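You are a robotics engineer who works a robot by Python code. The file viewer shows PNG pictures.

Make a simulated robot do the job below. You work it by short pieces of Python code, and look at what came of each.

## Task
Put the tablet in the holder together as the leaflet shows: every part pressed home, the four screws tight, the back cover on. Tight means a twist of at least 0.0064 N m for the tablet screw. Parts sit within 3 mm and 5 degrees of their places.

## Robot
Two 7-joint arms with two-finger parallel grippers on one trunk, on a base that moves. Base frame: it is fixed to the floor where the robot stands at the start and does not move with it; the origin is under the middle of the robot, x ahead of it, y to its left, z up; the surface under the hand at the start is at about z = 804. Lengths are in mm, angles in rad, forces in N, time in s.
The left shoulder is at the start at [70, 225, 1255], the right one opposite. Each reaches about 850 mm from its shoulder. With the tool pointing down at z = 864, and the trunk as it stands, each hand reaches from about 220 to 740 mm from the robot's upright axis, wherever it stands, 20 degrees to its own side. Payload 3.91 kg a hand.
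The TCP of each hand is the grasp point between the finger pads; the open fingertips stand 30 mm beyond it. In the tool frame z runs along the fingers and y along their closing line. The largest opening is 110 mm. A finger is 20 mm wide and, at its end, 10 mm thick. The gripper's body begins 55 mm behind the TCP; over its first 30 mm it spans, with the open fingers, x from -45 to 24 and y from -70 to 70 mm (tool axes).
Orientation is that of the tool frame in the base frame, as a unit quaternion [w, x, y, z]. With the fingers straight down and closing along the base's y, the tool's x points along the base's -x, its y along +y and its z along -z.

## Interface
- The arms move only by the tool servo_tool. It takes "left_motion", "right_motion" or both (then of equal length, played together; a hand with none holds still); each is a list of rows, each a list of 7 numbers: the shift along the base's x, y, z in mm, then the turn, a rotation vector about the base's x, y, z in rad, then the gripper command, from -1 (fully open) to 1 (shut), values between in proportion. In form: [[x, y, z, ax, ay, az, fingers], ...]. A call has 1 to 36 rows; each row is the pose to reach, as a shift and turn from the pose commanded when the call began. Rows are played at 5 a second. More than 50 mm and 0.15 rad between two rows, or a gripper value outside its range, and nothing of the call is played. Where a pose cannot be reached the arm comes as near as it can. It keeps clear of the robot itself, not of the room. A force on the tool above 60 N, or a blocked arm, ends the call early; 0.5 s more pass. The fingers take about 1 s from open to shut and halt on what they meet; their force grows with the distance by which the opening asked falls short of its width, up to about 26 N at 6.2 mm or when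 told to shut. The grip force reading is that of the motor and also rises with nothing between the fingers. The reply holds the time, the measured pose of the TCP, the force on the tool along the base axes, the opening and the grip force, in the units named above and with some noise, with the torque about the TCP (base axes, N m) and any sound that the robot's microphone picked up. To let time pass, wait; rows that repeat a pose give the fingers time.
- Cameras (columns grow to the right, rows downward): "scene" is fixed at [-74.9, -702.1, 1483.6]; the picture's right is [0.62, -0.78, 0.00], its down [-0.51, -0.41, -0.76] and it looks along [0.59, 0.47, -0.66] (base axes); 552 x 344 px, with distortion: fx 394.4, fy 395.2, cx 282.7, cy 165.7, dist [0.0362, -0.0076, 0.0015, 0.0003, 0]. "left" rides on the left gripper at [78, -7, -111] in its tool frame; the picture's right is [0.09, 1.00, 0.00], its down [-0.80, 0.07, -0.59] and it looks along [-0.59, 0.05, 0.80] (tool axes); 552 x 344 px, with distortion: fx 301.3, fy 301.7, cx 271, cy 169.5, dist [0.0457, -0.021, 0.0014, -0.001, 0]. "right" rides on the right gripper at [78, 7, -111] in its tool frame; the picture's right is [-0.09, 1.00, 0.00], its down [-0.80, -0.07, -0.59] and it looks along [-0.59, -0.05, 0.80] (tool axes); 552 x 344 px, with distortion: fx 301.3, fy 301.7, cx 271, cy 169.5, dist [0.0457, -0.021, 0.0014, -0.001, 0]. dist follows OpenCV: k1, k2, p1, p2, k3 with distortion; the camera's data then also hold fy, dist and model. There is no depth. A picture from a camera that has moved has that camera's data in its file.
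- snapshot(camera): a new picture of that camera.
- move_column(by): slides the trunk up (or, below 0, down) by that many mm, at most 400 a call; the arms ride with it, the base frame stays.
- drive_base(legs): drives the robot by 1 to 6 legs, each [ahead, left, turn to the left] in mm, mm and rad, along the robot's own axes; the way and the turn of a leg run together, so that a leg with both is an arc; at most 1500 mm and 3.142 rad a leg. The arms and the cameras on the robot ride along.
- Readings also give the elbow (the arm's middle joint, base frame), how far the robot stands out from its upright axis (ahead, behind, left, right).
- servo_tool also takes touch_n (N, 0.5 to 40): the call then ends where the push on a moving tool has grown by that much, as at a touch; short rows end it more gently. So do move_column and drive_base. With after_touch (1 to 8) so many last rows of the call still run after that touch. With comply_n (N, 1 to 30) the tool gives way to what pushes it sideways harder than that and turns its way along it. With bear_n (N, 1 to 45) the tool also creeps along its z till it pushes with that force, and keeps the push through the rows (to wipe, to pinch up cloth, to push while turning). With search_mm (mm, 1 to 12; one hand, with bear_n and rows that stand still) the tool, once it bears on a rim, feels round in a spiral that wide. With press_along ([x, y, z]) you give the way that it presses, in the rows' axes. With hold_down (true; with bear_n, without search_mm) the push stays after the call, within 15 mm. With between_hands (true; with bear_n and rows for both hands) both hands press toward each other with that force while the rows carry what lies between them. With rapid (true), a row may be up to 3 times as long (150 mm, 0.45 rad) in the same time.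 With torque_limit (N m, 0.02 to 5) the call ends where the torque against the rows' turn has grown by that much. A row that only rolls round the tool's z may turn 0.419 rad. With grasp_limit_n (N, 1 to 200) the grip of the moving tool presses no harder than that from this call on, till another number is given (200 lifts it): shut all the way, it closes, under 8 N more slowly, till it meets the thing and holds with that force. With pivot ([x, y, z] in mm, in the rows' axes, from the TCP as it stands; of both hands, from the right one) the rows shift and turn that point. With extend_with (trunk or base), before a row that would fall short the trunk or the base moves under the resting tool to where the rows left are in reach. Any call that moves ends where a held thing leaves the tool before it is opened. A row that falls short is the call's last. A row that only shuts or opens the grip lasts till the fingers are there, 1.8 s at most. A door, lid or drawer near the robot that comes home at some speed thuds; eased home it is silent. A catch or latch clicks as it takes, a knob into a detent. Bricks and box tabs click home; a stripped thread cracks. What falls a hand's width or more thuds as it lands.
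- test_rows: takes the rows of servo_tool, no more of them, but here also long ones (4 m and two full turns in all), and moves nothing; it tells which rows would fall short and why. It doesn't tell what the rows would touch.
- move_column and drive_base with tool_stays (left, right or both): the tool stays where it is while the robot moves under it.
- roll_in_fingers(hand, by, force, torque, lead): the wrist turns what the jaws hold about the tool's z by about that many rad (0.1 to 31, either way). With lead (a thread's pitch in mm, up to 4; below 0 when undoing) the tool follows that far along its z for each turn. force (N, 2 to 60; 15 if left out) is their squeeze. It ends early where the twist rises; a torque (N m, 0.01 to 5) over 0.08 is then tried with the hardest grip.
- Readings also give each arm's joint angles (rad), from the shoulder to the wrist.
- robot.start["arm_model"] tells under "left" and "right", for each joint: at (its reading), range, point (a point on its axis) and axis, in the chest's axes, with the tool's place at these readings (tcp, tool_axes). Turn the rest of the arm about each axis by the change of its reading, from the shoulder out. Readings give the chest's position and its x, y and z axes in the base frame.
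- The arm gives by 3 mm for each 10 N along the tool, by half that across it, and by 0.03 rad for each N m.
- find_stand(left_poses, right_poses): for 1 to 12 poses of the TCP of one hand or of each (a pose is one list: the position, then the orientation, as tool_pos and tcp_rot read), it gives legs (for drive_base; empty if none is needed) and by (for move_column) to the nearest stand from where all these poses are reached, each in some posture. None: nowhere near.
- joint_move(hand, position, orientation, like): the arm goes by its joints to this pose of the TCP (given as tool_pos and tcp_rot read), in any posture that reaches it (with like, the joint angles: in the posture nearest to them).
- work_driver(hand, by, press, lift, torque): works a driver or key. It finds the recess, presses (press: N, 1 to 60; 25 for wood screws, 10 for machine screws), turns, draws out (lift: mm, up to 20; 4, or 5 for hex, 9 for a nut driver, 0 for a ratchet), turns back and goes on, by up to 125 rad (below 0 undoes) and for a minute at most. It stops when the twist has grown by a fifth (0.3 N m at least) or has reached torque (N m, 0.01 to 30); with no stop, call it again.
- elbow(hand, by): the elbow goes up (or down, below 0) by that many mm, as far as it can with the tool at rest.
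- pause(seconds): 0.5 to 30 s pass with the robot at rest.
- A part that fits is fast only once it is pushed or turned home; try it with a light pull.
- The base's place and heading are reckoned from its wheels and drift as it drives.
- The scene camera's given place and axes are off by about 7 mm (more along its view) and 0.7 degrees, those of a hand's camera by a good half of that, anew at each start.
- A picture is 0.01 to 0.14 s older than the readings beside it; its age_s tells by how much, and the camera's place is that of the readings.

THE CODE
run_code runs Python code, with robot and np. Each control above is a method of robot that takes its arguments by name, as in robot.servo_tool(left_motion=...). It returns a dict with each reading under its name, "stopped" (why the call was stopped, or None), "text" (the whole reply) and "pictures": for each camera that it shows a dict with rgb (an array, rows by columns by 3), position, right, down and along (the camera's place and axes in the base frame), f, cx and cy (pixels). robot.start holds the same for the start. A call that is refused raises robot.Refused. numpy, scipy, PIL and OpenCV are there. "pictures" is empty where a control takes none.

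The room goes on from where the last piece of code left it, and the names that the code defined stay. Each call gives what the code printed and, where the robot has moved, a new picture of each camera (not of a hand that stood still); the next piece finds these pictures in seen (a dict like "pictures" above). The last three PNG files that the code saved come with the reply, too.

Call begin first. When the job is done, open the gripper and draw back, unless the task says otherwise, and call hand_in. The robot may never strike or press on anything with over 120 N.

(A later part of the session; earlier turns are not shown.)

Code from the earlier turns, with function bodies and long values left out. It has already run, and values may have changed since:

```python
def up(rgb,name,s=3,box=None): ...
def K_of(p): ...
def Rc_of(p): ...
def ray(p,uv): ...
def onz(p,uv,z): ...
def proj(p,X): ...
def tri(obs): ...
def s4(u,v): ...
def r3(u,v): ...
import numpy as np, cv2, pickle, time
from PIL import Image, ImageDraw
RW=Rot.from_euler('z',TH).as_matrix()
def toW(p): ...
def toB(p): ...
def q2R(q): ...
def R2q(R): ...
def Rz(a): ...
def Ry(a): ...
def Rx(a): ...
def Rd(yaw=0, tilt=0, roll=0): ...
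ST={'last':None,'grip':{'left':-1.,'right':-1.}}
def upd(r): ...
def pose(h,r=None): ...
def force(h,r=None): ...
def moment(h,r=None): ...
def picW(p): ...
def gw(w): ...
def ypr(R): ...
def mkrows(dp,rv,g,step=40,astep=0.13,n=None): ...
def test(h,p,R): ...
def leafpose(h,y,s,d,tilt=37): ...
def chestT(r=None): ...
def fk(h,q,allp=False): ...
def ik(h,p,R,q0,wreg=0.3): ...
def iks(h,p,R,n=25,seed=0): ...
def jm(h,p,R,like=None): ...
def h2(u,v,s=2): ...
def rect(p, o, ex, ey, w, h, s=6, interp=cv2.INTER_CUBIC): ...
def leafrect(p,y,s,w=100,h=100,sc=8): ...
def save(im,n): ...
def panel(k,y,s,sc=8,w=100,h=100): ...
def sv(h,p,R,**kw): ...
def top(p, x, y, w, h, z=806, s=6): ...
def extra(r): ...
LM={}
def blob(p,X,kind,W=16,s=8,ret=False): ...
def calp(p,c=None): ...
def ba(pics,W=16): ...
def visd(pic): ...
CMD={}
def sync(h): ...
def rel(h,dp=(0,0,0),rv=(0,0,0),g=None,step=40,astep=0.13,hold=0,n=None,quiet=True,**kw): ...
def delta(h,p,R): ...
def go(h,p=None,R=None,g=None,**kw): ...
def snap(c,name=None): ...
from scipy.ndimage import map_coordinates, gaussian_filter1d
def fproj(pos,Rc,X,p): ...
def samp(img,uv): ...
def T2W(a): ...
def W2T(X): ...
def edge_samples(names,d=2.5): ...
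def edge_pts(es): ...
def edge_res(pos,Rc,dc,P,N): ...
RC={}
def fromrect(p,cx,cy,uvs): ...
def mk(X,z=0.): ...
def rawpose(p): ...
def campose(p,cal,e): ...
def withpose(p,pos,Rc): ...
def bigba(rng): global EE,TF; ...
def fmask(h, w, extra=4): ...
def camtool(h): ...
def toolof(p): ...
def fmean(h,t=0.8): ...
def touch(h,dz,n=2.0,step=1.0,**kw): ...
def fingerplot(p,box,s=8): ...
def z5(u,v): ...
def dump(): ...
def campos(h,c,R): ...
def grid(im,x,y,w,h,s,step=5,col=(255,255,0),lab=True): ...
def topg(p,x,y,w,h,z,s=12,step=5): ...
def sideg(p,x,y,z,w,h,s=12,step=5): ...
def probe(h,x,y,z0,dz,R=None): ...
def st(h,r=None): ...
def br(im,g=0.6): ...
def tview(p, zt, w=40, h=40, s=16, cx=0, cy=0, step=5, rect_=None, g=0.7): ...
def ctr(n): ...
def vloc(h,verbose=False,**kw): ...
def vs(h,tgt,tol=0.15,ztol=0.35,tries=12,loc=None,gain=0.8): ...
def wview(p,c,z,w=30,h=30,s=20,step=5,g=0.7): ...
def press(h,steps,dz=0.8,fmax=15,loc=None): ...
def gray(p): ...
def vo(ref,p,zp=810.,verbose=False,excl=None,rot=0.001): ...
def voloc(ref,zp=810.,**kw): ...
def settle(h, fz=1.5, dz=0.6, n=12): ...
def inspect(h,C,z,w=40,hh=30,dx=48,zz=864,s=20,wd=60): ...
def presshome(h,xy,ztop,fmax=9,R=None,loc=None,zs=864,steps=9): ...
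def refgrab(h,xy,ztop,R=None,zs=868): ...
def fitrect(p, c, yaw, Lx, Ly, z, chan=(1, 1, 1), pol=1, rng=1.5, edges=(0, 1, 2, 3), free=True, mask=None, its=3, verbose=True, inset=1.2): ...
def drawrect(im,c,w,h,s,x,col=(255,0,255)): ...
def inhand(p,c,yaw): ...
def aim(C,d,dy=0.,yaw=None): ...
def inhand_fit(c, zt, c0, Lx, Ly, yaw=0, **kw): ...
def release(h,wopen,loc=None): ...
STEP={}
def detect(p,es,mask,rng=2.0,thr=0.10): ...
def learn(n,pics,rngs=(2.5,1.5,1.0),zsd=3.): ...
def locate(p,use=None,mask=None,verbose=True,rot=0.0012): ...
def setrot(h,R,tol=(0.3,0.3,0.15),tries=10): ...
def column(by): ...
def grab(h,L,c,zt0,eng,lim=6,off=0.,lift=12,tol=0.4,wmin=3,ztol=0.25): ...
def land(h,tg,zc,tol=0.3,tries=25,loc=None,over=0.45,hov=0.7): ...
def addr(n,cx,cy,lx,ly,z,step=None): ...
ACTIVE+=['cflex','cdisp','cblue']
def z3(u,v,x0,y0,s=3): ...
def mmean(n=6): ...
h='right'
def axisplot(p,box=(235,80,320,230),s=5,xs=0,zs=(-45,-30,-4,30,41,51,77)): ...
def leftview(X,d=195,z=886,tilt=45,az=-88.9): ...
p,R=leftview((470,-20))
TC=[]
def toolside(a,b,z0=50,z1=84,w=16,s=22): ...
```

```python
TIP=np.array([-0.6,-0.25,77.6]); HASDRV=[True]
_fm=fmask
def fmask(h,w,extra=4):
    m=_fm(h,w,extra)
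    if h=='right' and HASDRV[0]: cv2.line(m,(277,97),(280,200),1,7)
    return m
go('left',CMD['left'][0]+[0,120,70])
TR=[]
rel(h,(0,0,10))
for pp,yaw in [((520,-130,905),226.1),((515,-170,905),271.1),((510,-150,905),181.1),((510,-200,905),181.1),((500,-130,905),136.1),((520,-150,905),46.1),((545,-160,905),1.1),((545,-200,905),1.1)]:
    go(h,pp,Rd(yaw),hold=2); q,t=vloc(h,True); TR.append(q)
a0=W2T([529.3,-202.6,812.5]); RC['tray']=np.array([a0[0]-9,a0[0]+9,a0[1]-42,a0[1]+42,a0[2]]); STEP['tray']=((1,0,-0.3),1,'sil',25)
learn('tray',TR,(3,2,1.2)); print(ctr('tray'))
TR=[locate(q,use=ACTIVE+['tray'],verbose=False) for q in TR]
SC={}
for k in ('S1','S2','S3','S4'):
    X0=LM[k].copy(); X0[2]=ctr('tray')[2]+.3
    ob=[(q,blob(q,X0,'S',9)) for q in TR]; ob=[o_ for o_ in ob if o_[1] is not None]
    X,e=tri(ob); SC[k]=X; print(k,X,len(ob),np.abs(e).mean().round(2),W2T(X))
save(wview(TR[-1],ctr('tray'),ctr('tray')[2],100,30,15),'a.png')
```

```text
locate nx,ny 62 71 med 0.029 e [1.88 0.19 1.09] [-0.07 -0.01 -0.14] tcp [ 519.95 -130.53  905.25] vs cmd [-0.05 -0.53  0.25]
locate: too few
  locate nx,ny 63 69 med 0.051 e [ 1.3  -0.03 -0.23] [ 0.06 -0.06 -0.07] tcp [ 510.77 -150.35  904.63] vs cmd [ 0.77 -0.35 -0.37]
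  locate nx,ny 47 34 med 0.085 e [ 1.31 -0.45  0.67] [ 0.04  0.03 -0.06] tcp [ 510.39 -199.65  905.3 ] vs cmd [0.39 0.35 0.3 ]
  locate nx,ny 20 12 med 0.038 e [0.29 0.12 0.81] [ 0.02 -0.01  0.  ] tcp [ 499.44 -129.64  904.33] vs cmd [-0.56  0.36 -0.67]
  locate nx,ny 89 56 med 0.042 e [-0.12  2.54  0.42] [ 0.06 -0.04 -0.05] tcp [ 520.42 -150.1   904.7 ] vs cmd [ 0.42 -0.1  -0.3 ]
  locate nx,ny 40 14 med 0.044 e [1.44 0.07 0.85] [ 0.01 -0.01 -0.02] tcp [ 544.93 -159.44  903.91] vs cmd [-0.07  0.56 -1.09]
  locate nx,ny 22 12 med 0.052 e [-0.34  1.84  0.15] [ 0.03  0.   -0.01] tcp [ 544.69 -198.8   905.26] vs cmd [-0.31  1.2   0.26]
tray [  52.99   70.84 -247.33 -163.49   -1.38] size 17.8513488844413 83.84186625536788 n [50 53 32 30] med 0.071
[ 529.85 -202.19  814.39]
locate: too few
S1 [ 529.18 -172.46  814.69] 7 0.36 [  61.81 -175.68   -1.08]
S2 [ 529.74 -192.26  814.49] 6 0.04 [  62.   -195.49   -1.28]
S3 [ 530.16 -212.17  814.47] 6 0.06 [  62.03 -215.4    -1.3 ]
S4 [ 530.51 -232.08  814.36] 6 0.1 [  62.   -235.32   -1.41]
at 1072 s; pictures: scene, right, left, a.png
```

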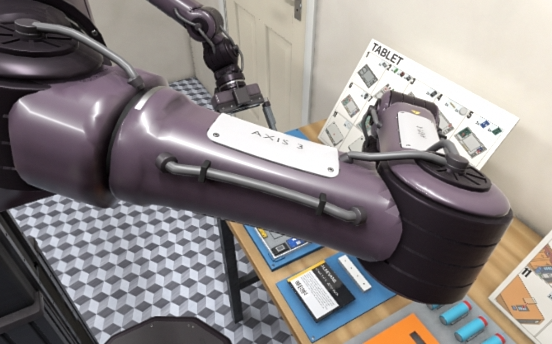

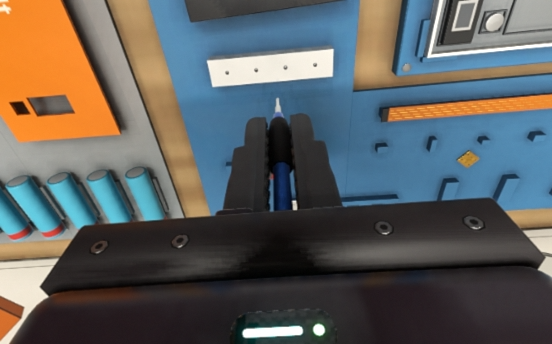

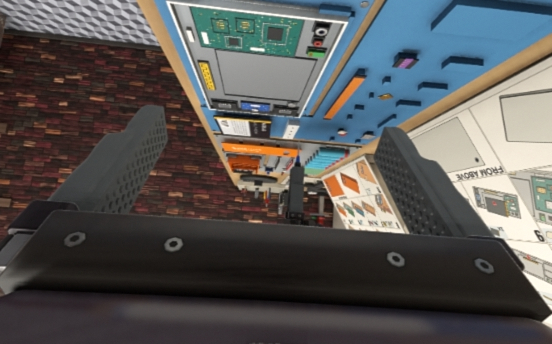

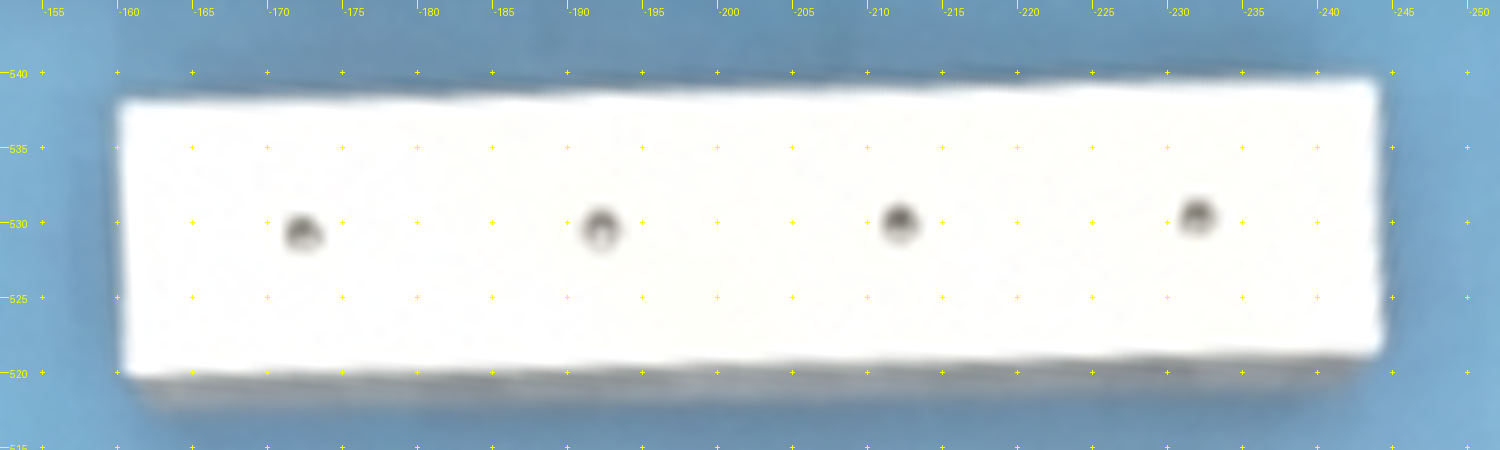

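```python
for i in range(4): SC['S%d'%(i+1)]=T2W([62.0,-175.55-19.92*i,-1.3])
ACTIVE.append('tray')
def tipof(p): t,R=toolof(p); return t+R@TIP
def tloc(h,verbose=False):
    p=locate(snap(h),verbose=verbose); return p,tipof(p)
def vst(tgt,tol=0.15,ztol=0.3,tries=15):
    tgt=np.array(tgt,float)
    for i in range(tries):
        p,t=tloc('right'); e=tgt-t
        if np.abs(e[:2]).max()<tol and abs(e[2])<ztol: break
        rel('right',e*(1 if np.linalg.norm(e)>1 else .75),hold=1)
    else: p,t=tloc('right'); e=tgt-t
    CMD['right'][0]=toolof(p)[0]; print('  vst',i,'tip',t,'err',-e); return p
def gotip(X,R=None,**kw):
    R=CMD['right'][1] if R is None else R
    return go('right',np.array(X,float)-R@TIP,R,**kw)
YS=31.1
gotip(SC['S1']+[0,-10,12],Rd(YS)); setrot(h,Rd(YS),tol=(.2,.2,1))
p,R=leftview(SC['S1'],d=205); go('left',p,R,step=20,hold=2)
vst(SC['S1']+[0,-10,1.5],0.5,0.4); p,t=press(h,6,dz=0.6,fmax=3.5,loc=tloc)
ZTRAY=t[2]; rel(h,(0,0,4))
```

```text
rot err [-0.18 -0.09  0.29] tries 0
  vst 2 tip [ 529.6  -182.28  816.27] err [0.24 0.05 0.3 ]
   press 0 F [ 0.2  0.3 -0.3] tcp [ 529.75 -182.46  815.31] cmd z 893.27
   press 1 F [ 0.   0.3 -0.6] tcp [ 529.   -182.12  814.37] cmd z 892.67
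   press 2 F [-0.4  0.2 -0. ] tcp [ 529.03 -182.09  814.43] cmd z 892.07
   press 3 F [-0.3  0.1 -0. ] tcp [ 529.25 -182.3   813.57] cmd z 891.47
   press 4 F [ 0.1 -0.5 -0.1] tcp [ 529.25 -182.27  813.59] cmd z 890.87
   press 5 F [-0.5 -0.1  2.8] tcp [ 529.3  -182.23  813.54] cmd z 890.27
at 1084 s; pictures: scene, right, left
```

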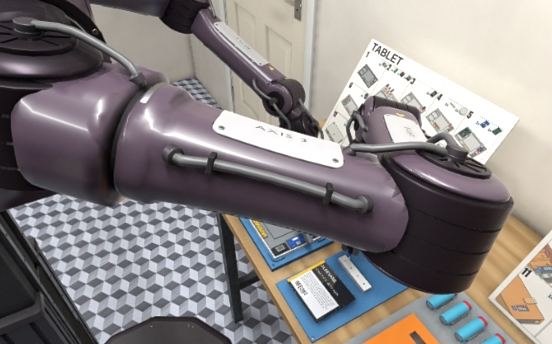

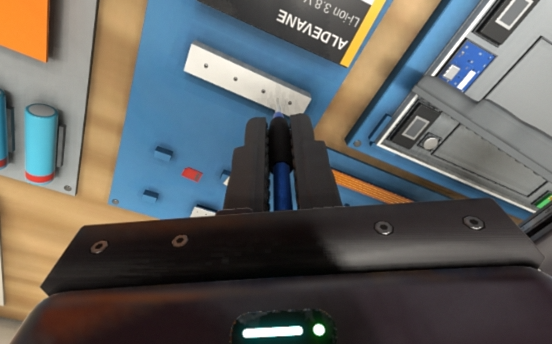

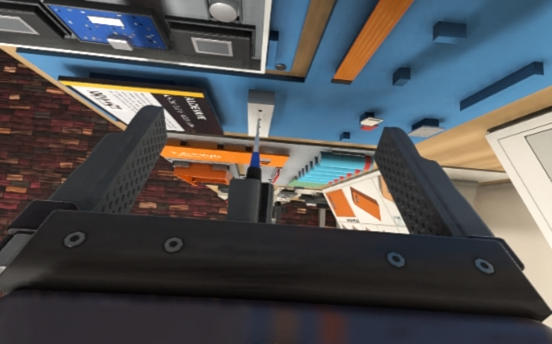

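```python
TIP[2]=77.0; ZTRAY=814.15
def crops(X,tag='a.png',extra_=None):
    a=snap('left'); b=snap('right'); out=[]
    for q in (a,b):
        u=proj(q,X).round().astype(int); u=np.clip(u,[22,22],[529,321]); out.append(cv2.resize(br(q['rgb'][u[1]-22:u[1]+22,u[0]-22:u[0]+22].copy(),.9)[::-1,::-1],None,fx=9,fy=9,interpolation=cv2.INTER_CUBIC))
    return np.vstack(out)
X=SC['S1']
vst([X[0],X[1],ZTRAY+3],0.4,0.5); vst([X[0],X[1],ZTRAY+1.6],0.15,0.35); c1=crops(X)
p,t=press(h,6,dz=0.7,fmax=3,loc=tloc); print(t-[X[0],X[1],ZTRAY]); c2=crops(X)
save(np.hstack([c1,c2]),'a.png')
```

```text
vst 1 tip [ 528.97 -172.06  817.17] err [-0.39  0.27  0.02]
  vst 12 tip [ 529.38 -172.45  815.76] err [ 0.02 -0.13  0.01]
   press 0 F [ 0.3  0.2 -0.2] tcp [ 529.6  -172.48  814.81] cmd z 892.06
   press 1 F [-0.1  0.1 -0.7] tcp [ 529.57 -172.53  814.87] cmd z 891.36
   press 2 F [-0.3 -0.7  2.5] tcp [ 529.62 -172.57  814.86] cmd z 890.66
   press 3 F [-0.5 -0.5  4.6] tcp [ 529.69 -172.53  814.81] cmd z 889.96
[ 0.33 -0.2   0.66]
at 1094 s; pictures: scene, right, a.png
```

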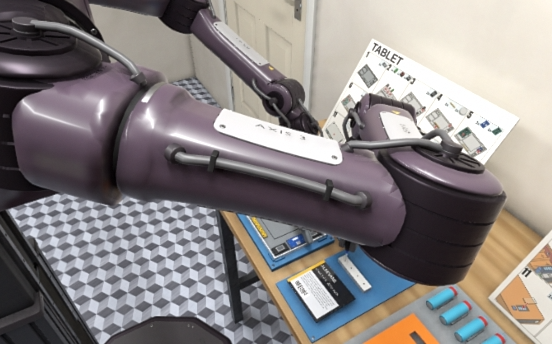

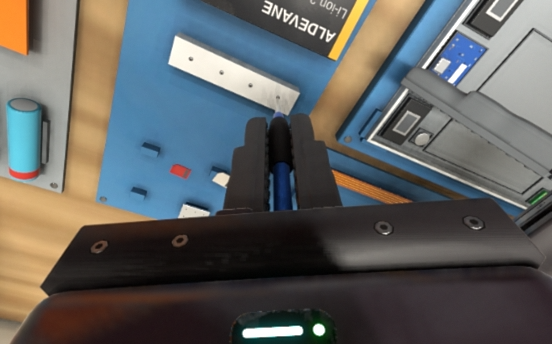

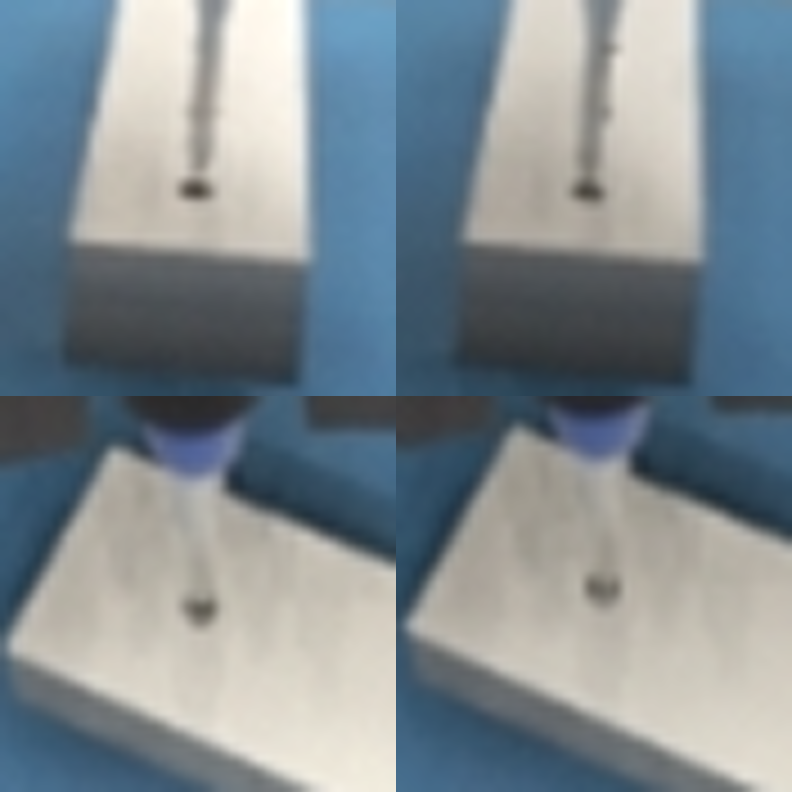

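```python
def twist(deg,dp=(0,0,0),**kw):
    # turn about the driver's tip; deg>0 is clockwise from above
    p0,R0=CMD['right']; R1=Rz(-deg)@R0; d=R0@TIP-R1@TIP
    return rel('right',d+np.array(dp,float),(0,0,-np.radians(deg)),**kw)
def rep(r,X,z0):
    p,t=tloc('right'); F=RW.T@np.array(r.get('right_mean force',r['right_contact_force'])); print('   tip-X',(t-[X[0],X[1],z0]).round(2),'F',F.round(1),'yaw',ypr(toolof(p)[1])[0].round(0)); return t-[X[0],X[1],z0],F
r=rel(h,(-0.3,0.2,0.9),hold=2); rep(r,X,ZTRAY)
for i in range(8):
    r=twist(-12,hold=2); e,F=rep(r,X,ZTRAY)
    if e[2]<0.25: break
save(crops(X),'a.png')
```

```text
tip-X [ 0.22 -0.03  0.67] F [ 0.1 -0.3  2.8] yaw 31.0
   tip-X [0.12 0.32 0.74] F [-0.2  0.4  2.7] yaw 43.0
   tip-X [0.26 0.27 0.57] F [0.3 0.1 3.2] yaw 55.0
   tip-X [-0.24  0.46  0.52] F [0.3 0.2 2.5] yaw 67.0
   tip-X [-0.05  0.3   0.42] F [0.3 0.4 2.9] yaw 79.0
  locate nx,ny 30 5 med 0.113 e [-0.68  1.41  0.59] [ 0.03  0.02 -0.01] tcp [ 529.09 -172.55  891.52] vs cmd [0.22 0.62 0.66]
   tip-X [-0.03  0.55  0.37] F [-0.2 -0.2  2.7] yaw 91.0
  locate nx,ny 12 0 med 0.027 e [ 0.78 -0.4   0.13] [ 0. -0.  0.] tcp [ 529.41 -173.6   891.98] vs cmd [ 0.4  -0.39  1.13]
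   tip-X [-0.02 -0.3   0.84] F [-0.1 -0.   3. ] yaw 103.0
  locate nx,ny 13 0 med 0.024 e [0.92 0.34 0.41] [ 0.   -0.01  0.01] tcp [ 529.83 -173.19  891.69] vs cmd [0.69 0.02 0.83]
   tip-X [-0.03  0.11  0.54] F [-0.  -0.3  2.8] yaw 115.0
  locate nx,ny 13 1 med 0.019 e [ 0.81 -0.03 -0.49] [-0.   -0.01 -0.01] tcp [ 529.47 -172.76  892.41] vs cmd [0.2  0.43 1.56]
   tip-X [-0.26  0.41  1.26] F [0.9 0.2 3.3] yaw 127.0
at 1102 s; pictures: scene, right, a.png
```

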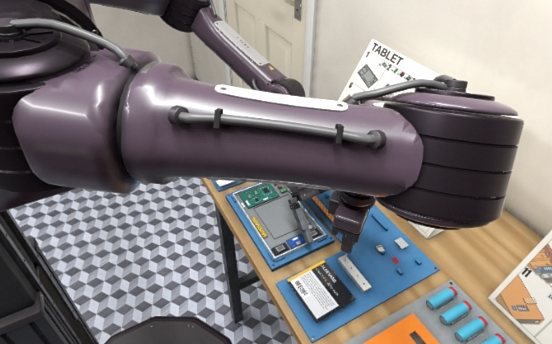

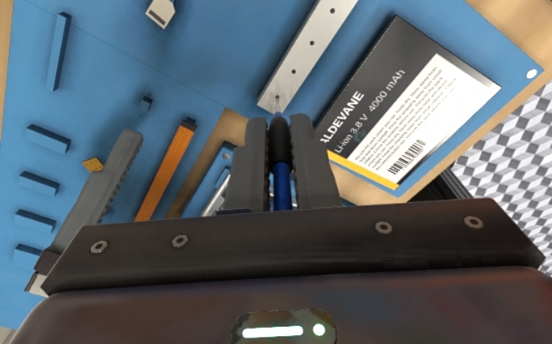

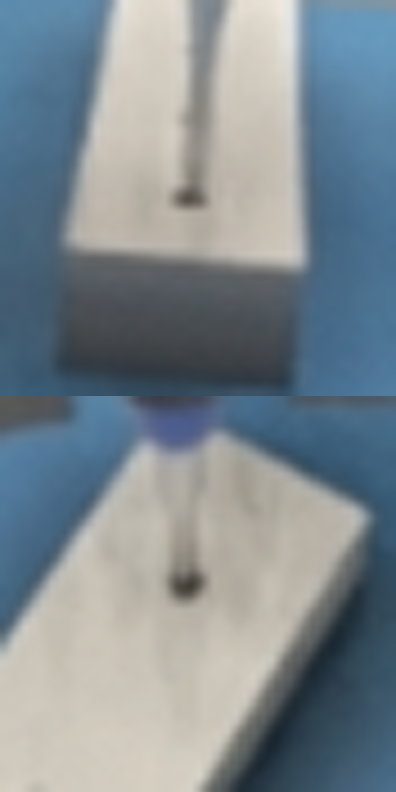

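```python
c0=crops(X)
rel(h,(0,0,3),step=0.6,hold=1); c1=crops(X)
rel(h,(0,0,5),step=1,hold=2); c2=crops(X+[0,0,2])
save(np.hstack([c0,c1,c2]),'a.png')
```

```text
at 1104 s; pictures: scene, right, a.png
```

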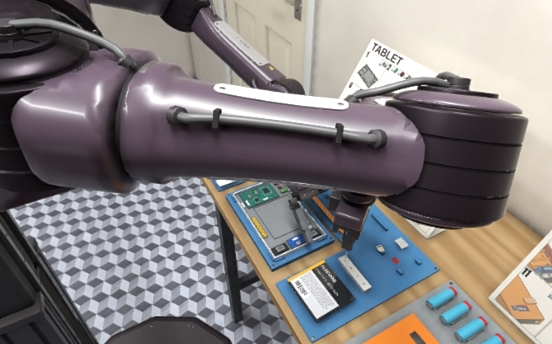

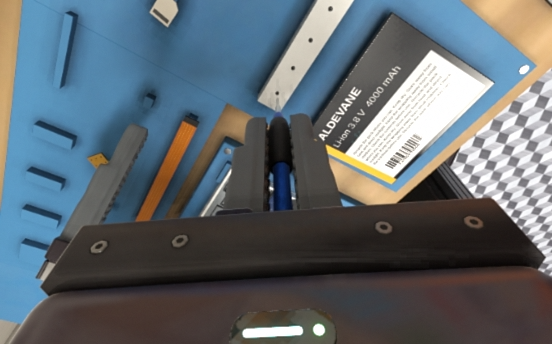

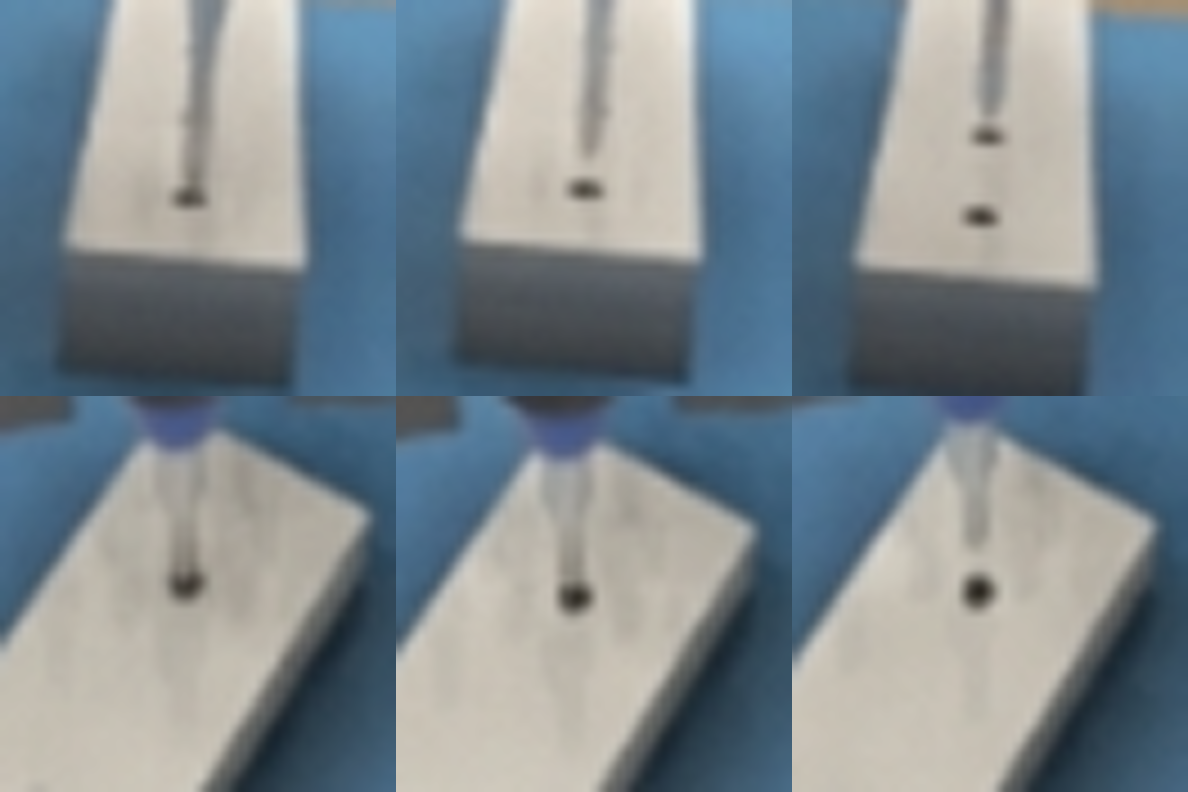

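```python
STEP['tray']=((1,0,-0.3),1,'sil',25)
gotip(X+[0,0,6],Rd(46.1)); vst([X[0],X[1],ZTRAY+4.6],0.3,0.5)
go('left',CMD['left'][0]+[0,25,0],hold=1)
r=upd(robot.work_driver(hand='right',by=1.0,press=6,lift=4,torque=0.01)); extra(r); print(r['stopped']); st(h); sync(h)
p,t=tloc(h,True); print(t-[X[0],X[1],ZTRAY]); save(crops(X),'a.png')
```

```text
vst 10 tip [ 529.36 -172.43  819.04] err [-0.   -0.1   0.29]
   >> turned: 0.0
   >> stopped: the twist has grown
the twist has grown
right t 1153.3 p [ 529.5 -174.3  891.3] ypr [-172.8    0.    -0.2] F [-0.2  1.6 -0.9] M [-0.01 -0.03  0.  ] w 11.1 gf 26.4 q5,7 -1.107 -0.703
  locate nx,ny 44 43 med 0.055 e [ 0.53 -0.14  0.84] [0.1  0.08 0.  ] tcp [ 530.1  -174.08  891.33] vs cmd [0.61 0.25 0.03]
[-0.01 -1.23  0.18]
at 1153 s; pictures: scene, right, left, a.png
```

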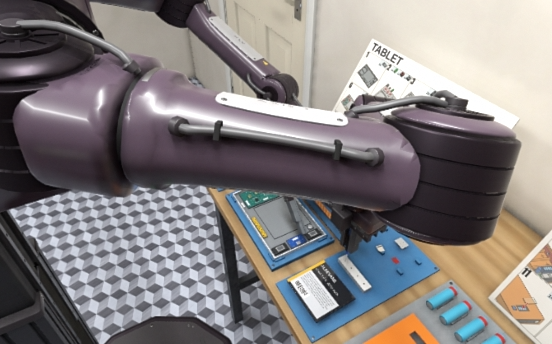

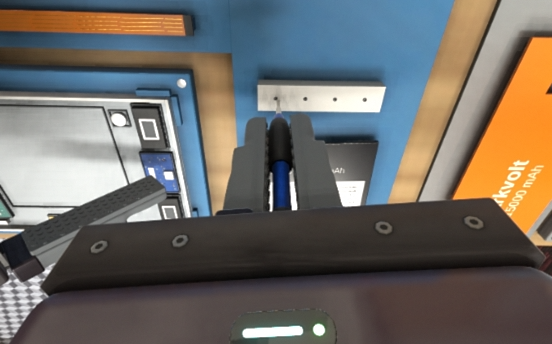

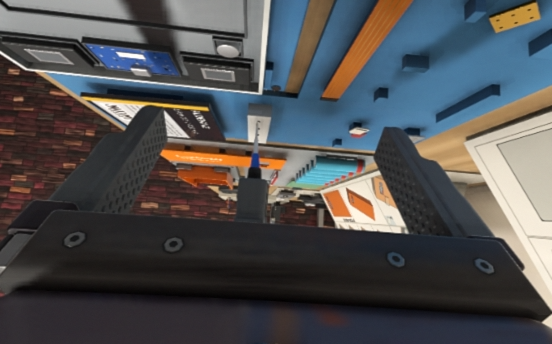

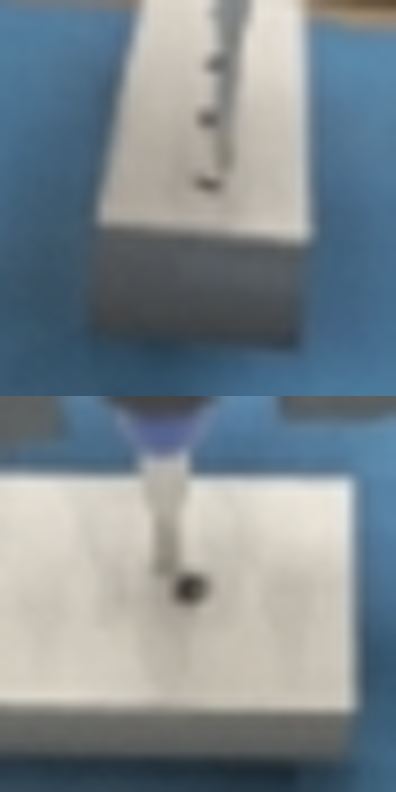

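```python
CMD[h][0]=toolof(p)[0]; rel(h,(0,0,4),step=1)
YS=181.1
go(h,None,Rd(YS)); setrot(h,Rd(YS),tol=(.2,.2,1)); go('left',CMD['left'][0]+[0,-28,4],hold=1)
def snapavg(c,n=3):
    ps=[snap(c) for i in range(n)]; q=dict(ps[0]); q['rgb']=np.mean([x['rgb'] for x in ps],0).round().astype(np.uint8); return q
def vplane(q,X,w=10,z0=-2.5,z1=12,s=30):
    v=(np.array(X)-q['position'])*[1,1,0]; v/=np.linalg.norm(v); ex=np.array([v[1],-v[0],0])
    return rect(q,np.array(X)+[0,0,z1]-ex*w/2,ex,(0,0,-1),w,z1+(-z0),s),ex
def vshow(q,X,w=10,z0=-2.5,z1=12,s=30):
    im,ex=vplane(q,X,w,z0,z1,s); lo,hi=np.percentile(im,[0.5,99.5]); im=np.clip((im-lo)/(hi-lo)*255,0,255).astype(np.uint8)
    I=Image.fromarray(im); d=ImageDraw.Draw(I)
    for z in range(int(np.ceil(z0)),int(z1)):
        d.text((1,(z1-z)*s-5),str(z),fill=(255,0,0))
        for k in (-2,-1,0,1,2): d.line([((w/2+k)*s,(z1-z)*s-2),((w/2+k)*s,(z1-z)*s+2)],fill=(255,0,0))
    d.text((20,2),'%s right=%s'%(q['cam'],ex[:2].round(1)),fill=(0,0,255)); return np.array(I)
def both(X,verbose=False):
    a=locate(snapavg('left'),verbose=verbose); b=locate(snapavg('right'),verbose=verbose); return a,b
vst([X[0],X[1],ZTRAY+3],0.3,0.5)
a,b=both(X,True); print(tipof(b)-X); X0=np.array([X[0],X[1],ZTRAY])
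save(np.hstack([vshow(a,X0),vshow(b,X0)]),'a.png')
```

```text
rot err [ 0.14 -0.19  0.01] tries 3
  vst 12 tip [ 529.49 -172.5   816.86] err [ 0.12 -0.17 -0.29]
  locate nx,ny 50 24 med 0.076 e [ 0.48  0.8  -0.12] [ 0.06 -0.17  0.06] tcp [ 536.31 -100.95  870.11] vs cmd [-0.54  0.6   1.32]
  locate nx,ny 32 46 med 0.062 e [1.09 0.64 0.29] [ 0.04  0.04 -0.07] tcp [ 530.5  -172.79  893.85] vs cmd [ 0. -0. -0.]
[ 0.12 -0.17  2.39]
at 1164 s; pictures: scene, right, left, a.png
```

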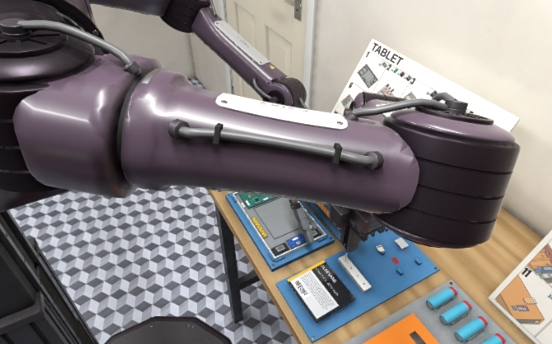

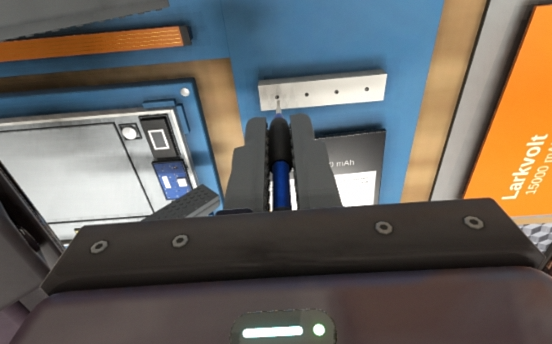

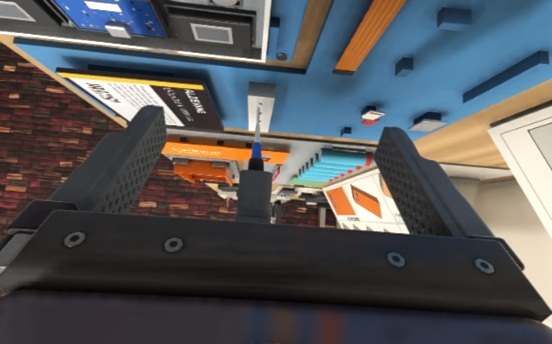

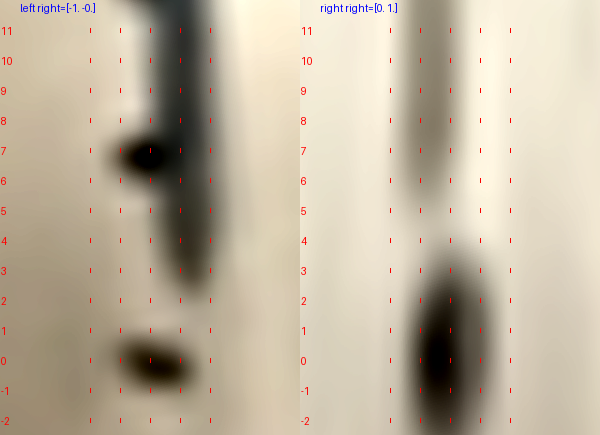

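```python
def darkline(q,X,z0,z1,w=8,s=20):
    im,ex=vplane(q,X,w,z0,z1,s); g=im.astype(float).mean((0,2)); u=(np.arange(len(g))+.5)/s-w/2
    i=gaussian_filter1d(g,6)[20:-20].argmin()+20; lo,hi=max(i-36,0),min(i+36,len(g)-1)
    bg=np.interp(np.arange(len(g)),[lo,hi],[g[lo],g[hi]]); d=(bg-g)[lo:hi]; wgt=np.maximum(d-0.3*d.max(),0)
    return (u[lo:hi]*wgt).sum()/wgt.sum(),d.max(),ex
def caltip(ref,verbose=True,show=False):
    # ref: a screw (or hole) in the block, used to cancel each camera's own offset
    P=np.array([ref[0]+(5 if ref is not None else 0),ref[1]-4,ZTRAY+2.2]); vst(P,0.6,0.5)
    a,b=both(P); T=tipof(b); A=[];B=[]
    for q,(z0,z1),(r0,r1) in ((a,(1.2,5),(-.5,.5)),(b,(3.5,8),(-1.5,1.5))):
        u,dep,ex=darkline(q,T,z0,z1); u0,d0,ex0=darkline(q,np.array([ref[0],ref[1],ZTRAY+.25]),r0,r1)
        A.append(ex[:2]);B.append(u-u0)
        if verbose: print('   ',q['cam'],'shaft',round(u,2),round(dep),'ref',round(u0,2),round(d0))
    d=np.linalg.solve(A,B); dt=toolof(b)[1].T@np.r_[d,0]
    if show: save(np.hstack([vshow(a,T),vshow(b,T)]),'b.png')
    TIP[:2]+=dt[:2]; print('  TIP',TIP,'change',dt[:2]); return dt
TIP[:2]=[-1.8,0.25]
caltip(X); caltip(X,show=True)
vst([X[0],X[1],ZTRAY+1.7],0.13,0.35,tries=25); a,b=both(X)
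save(np.hstack([vshow(a,X0),vshow(b,X0)]),'a.png')
```

```text
vst 2 tip [ 534.5  -176.33  816.25] err [ 0.14 -0.01 -0.1 ]
    left shaft 0.06 70 ref -0.06 63
    right shaft 0.07 77 ref -0.14 121
  TIP [-1.93  0.03 77.  ] change [-0.13 -0.22]
  vst 0 tip [ 534.38 -176.09  816.2 ] err [ 0.01  0.24 -0.15]
    left shaft -0.05 65 ref -0.04 62
    right shaft -0.14 74 ref -0.16 117
  TIP [-1.92  0.02 77.  ] change [ 0.02 -0.02]
  vst 24 tip [ 528.97 -172.18  815.84] err [-0.39  0.14 -0.01]
at 1180 s; pictures: scene, b.png, a.png
```

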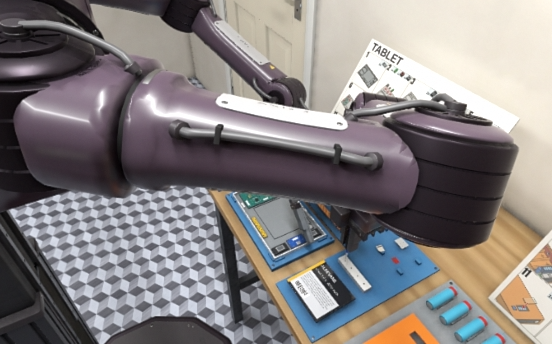

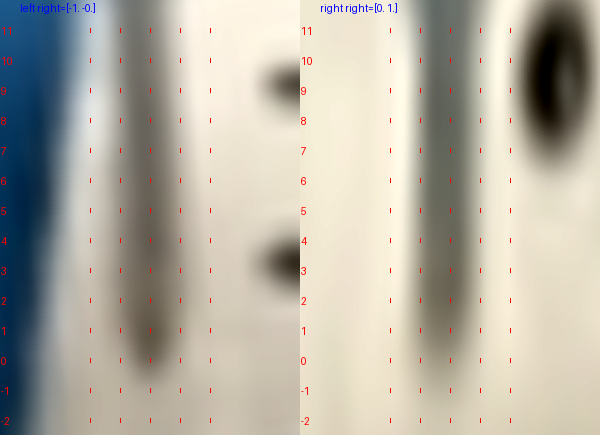

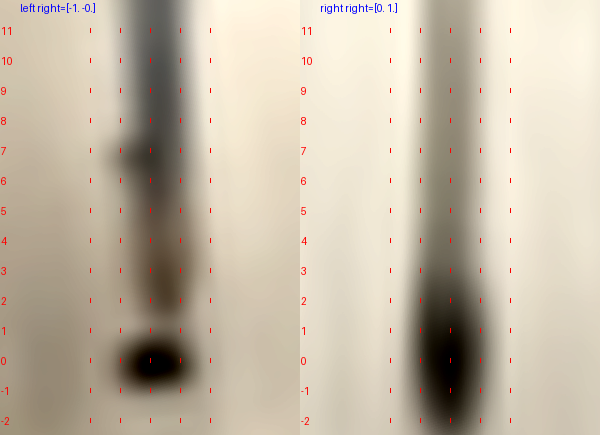

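```python
def dab(X,z0,zt,n=12,good=None,over=0.9):
    res=[]
    for i in range(n):
        p,t=tloc('right'); e=np.array([X[0],X[1],z0+zt+0.8])-t
        if np.abs(e).max()>0.45: rel('right',e*.9,hold=1); p,t=tloc('right'); e=np.array([X[0],X[1],z0+zt+0.8])-t
        dz=e[2]-0.8-over; r=rel('right',(e[0]*.7,e[1]*.7,dz),hold=2); d,F=rep(r,X,z0); res.append((d,F))
        if good is not None and good(d,F): CMD['right'][0]=toolof(p)[0]+[e[0]*.7,e[1]*.7,dz]; return True,res
        rel('right',(0,0,0.8+over),hold=1)
    return False,res
ok,res=dab(X,ZTRAY,0.65,14,good=lambda d,F:d[2]<0.3 and np.hypot(*d[:2])<0.6)
a,b=both(X); save(np.hstack([vshow(a,X0),vshow(b,X0)]),'a.png'); print(ok)
```

```text
tip-X [ 0.46 -0.28  0.74] F [-0.5 -0.   2.6] yaw -179.0
   tip-X [ 0.19 -0.16  0.65] F [-0.  -0.3  2. ] yaw -179.0
   tip-X [-0.11  0.08  0.75] F [-0.3 -0.1  1.9] yaw -179.0
   tip-X [ 0.23 -0.19  0.7 ] F [-0.3 -0.   2. ] yaw -179.0
   tip-X [-0.12  0.01  0.7 ] F [ 0.3 -0.2  2.6] yaw -179.0
   tip-X [ 0.7  -0.07  0.77] F [ 0.2 -0.3  1.7] yaw -179.0
   tip-X [-0.29  0.16  0.68] F [-0.2 -0.2  1.9] yaw -179.0
   tip-X [ 0.18 -0.4   0.69] F [0.5 0.6 1.5] yaw -179.0
   tip-X [0.05 0.23 0.69] F [-0.3 -0.3  1.8] yaw -179.0
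   tip-X [-0.11  0.39  0.71] F [ 0.1 -0.7  1.9] yaw -179.0
   tip-X [0.37 0.03 0.62] F [ 0.  -0.4  1.8] yaw -179.0
   tip-X [-0.06 -0.28  0.67] F [ 0.9 -0.3  1.9] yaw -179.0
   tip-X [ 0.65 -0.03  0.62] F [-0.2 -0.4  2.4] yaw -179.0
   tip-X [ 0.16 -0.35  0.69] F [-0.   0.3  1.7] yaw -179.0
False
at 1202 s; pictures: scene, a.png
```

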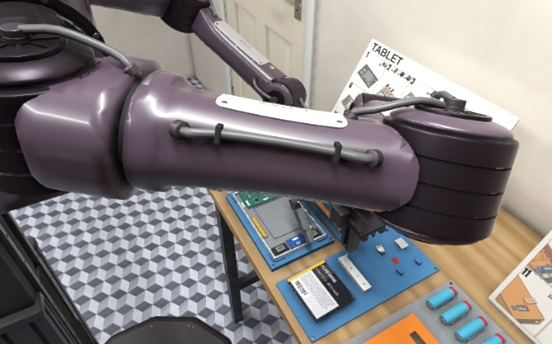

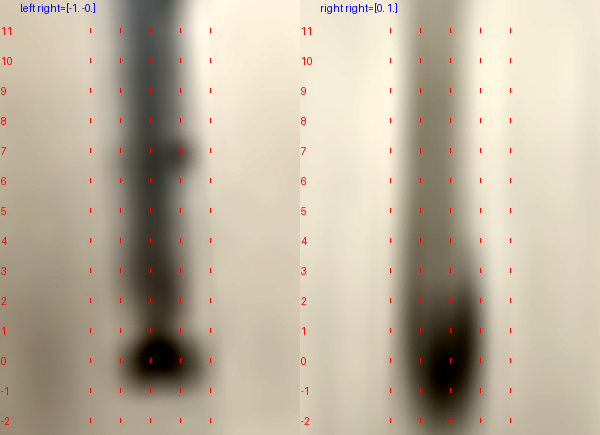

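```python
gotip(X+[0,0,2.5],Rd(245)); caltip(X)
vst([X[0],X[1],ZTRAY+1.6],0.4,0.4)
ok,res=dab(X,ZTRAY,0.65,20,good=lambda d,F:np.hypot(*d[:2])<0.2 and d[2]<0.85)
r=rel(h,(0,0,-1.0),hold=2); rep(r,X,ZTRAY)
for i in range(10):
    r=twist(10,hold=2); e,F=rep(r,X,ZTRAY)
    if e[2]<0.25: break
a,b=both(X); save(np.hstack([vshow(a,X0),vshow(b,X0)]),'a.png')
```

```text
vst 5 tip [ 534.9  -175.85  816.76] err [0.54 0.48 0.41]
    left shaft 0.18 70 ref 0.45 82
    right shaft -0.29 66 ref 0.08 116
  TIP [-2.02  0.39 77.  ] change [-0.11  0.37]
  vst 4 tip [ 529.63 -172.61  816.04] err [ 0.27 -0.28  0.29]
   tip-X [-0.37  0.21  0.77] F [-0.6 -0.3  1.9] yaw -115.0
   tip-X [0.06 0.12 0.64] F [-0.3 -0.2  2. ] yaw -115.0
   tip-X [0.15 0.08 0.93] F [-0.3 -0.4  5.2] yaw -115.0
   tip-X [0.64 0.78 0.91] F [ 0.1 -0.3  5.5] yaw -125.0
   tip-X [0.59 0.82 0.76] F [-0.1  0.2  4.4] yaw -135.0
   tip-X [0.54 0.66 0.68] F [0.2 0.5 3.9] yaw -145.0
   tip-X [0.58 0.6  0.63] F [0.5 0.3 3.9] yaw -155.0
   tip-X [0.62 0.55 0.56] F [-0.2 -0.1  4.8] yaw -165.0
   tip-X [0.65 0.51 0.54] F [0.7 0.5 4.3] yaw -175.0
   tip-X [0.75 0.41 0.52] F [0.3 0.4 5.1] yaw 175.0
   tip-X [0.18 0.38 0.49] F [0.7 0.7 2.3] yaw 165.0
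   tip-X [0.04 0.22 0.48] F [0.8 0.7 4.6] yaw 155.0
   tip-X [0.05 0.31 0.32] F [0.6 0.6 5. ] yaw 145.0
at 1222 s; pictures: scene, right, a.png
```

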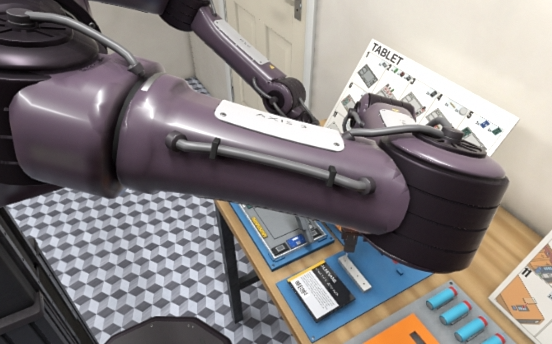

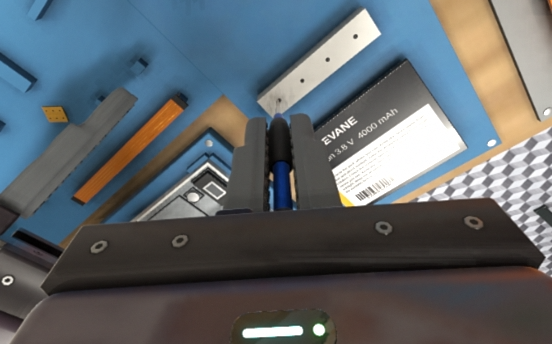

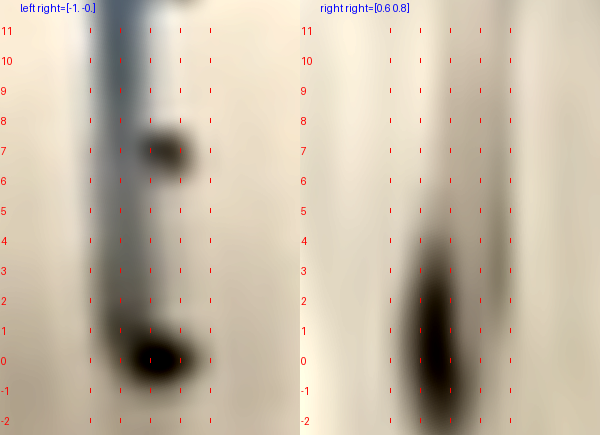

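```python
rel(h,(0,0,5),step=1.5); go(h,None,Rd(181.1)); 
TIP[:2]=TIP[:2]+toolof(b)[1].T[:2,:2]@np.array([1.25,0.2]); print(TIP)
caltip(X); caltip(X)
def meas(X,z0=None):
    z0=ZTRAY if z0 is None else z0
    a,b=both(X); T=tipof(b); Xh=np.array([X[0],X[1],z0+.25]); A=[];B=[]; hgt=T[2]-z0
    for q,(s0,s1),(r0,r1) in ((a,(hgt+0.6,hgt+3.2),(-.7,.1)),(b,(max(5.,hgt+2),max(9.,hgt+6)),(-2.2,-.5))):
        u,dep,ex=darkline(q,Xh,s0,s1); u0,d0,_=darkline(q,Xh,r0,r1)
        lean=(toolof(b)[1]@np.r_[TIP[:2],0])@ex/57*((s0+s1)/2-hgt); A.append(ex[:2]);B.append(u-u0+lean)
    d=np.linalg.solve(A,B); return d,T-[X[0],X[1],z0],a,b
LOG=[]
for yaw in range(141,232,10):
    gotip([X[0],X[1],ZTRAY+1.6],Rd(yaw))
    for k in range(8):
        p,t=tloc(h); e=np.array([X[0],X[1],ZTRAY+1.45])-t
        if np.abs(e).max()>0.45: rel(h,e*.9,hold=1); p,t=tloc(h); e=np.array([X[0],X[1],ZTRAY+1.45])-t
        r=rel(h,(e[0]*.7,e[1]*.7,e[2]-1.6),hold=2); F=r['right_mean force'][2]
        p,t=tloc(h); dm=t-[X[0],X[1],ZTRAY]
        hit=np.hypot(*dm[:2])<0.25 or dm[2]<0.35
        if hit:
            d,dm,a,b=meas(X); print(yaw,k,'seen',d.round(2),'model',dm.round(2),'F',F); LOG.append((yaw,d,dm,F))
        rel(h,(0,0,1.6),hold=1)
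        if hit: break
    p,t=tloc(h); CMD[h][0]=toolof(p)[0]
a,b=both(X); save(np.hstack([vshow(a,X0),vshow(b,X0)]),'a.png')
```

```text
[-1.12 -0.49 77.  ]
  vst 2 tip [ 534.5  -176.06  816.39] err [0.14 0.27 0.04]
    left shaft 0.5 67 ref 0.25 105
    right shaft -0.18 78 ref 0.02 141
  TIP [-1.36 -0.3  77.  ] change [-0.25  0.19]
  vst 0 tip [ 534.26 -176.24  816.38] err [-0.1   0.09  0.03]
    left shaft 0.25 66 ref 0.25 103
    right shaft 0.02 81 ref 0.04 144
  TIP [-1.36 -0.29 77.  ] change [-0.    0.02]
151 3 seen [0.12 0.35] model [0.06 0.1  0.62] F 2.15
161 0 seen [-0.02  0.29] model [-0.12  0.04  0.58] F 1.19
171 0 seen [-0.2   0.17] model [-0.22 -0.01  0.62] F 2.45
181 2 seen [-0.   -0.16] model [ 0.06 -0.06  0.72] F 1.72
191 0 seen [ 0.09 -0.04] model [0.01 0.04 0.65] F 2.52
201 7 seen [-0.18 -0.36] model [-0.2  -0.1   0.65] F 3.95
221 0 seen [ 0.37 -1.9 ] model [ 0.65 -0.82  0.08] F 1.83
231 1 seen [-0.24 -1.05] model [-0.11 -0.07  0.75] F 2.29
at 1296 s; pictures: scene, right, a.png
```

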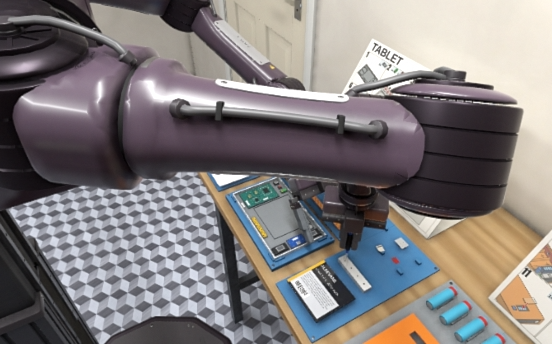

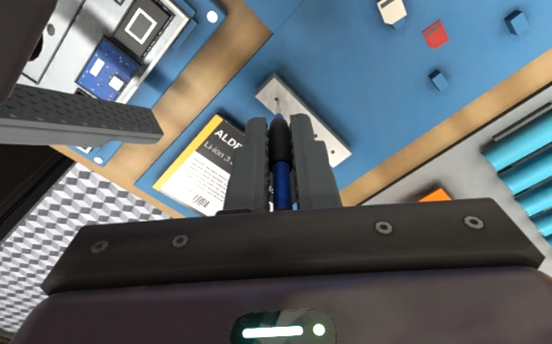

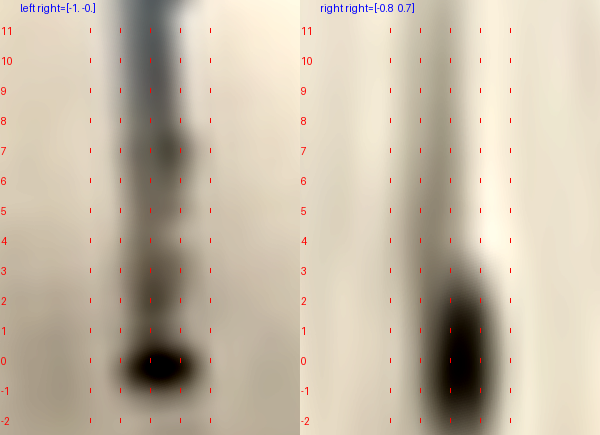

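```python
import time, inspect as _insp
a=snap('left'); b=snap('right'); s=snap('scene')
save(np.hstack([a['rgb'],b['rgb']]),'a.png'); save(s['rgb'],'b.png')
save(crops(X),'c.png')
r=robot.pause(seconds=0.5); print(r['text'])
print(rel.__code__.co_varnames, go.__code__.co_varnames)
```

```text
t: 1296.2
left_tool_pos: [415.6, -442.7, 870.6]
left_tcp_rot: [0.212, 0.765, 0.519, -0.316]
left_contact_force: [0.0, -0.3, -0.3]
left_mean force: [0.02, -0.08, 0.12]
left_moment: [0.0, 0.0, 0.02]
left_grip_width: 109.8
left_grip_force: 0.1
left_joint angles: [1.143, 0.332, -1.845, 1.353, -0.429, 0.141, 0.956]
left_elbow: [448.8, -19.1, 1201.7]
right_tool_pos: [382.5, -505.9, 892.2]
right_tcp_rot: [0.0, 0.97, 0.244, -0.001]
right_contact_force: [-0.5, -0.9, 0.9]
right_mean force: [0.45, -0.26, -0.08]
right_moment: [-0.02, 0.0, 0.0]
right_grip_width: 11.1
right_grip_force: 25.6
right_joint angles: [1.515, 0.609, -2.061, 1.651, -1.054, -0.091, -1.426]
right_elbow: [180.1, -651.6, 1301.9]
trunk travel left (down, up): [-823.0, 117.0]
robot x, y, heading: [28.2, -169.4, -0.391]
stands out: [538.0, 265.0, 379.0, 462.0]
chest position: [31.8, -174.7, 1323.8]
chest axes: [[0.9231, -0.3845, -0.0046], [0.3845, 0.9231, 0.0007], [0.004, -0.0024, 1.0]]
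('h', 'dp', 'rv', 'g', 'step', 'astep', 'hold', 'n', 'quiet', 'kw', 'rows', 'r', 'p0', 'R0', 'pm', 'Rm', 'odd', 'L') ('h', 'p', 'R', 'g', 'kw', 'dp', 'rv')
at 1296 s; pictures: scene, a.png, b.png, c.png
```

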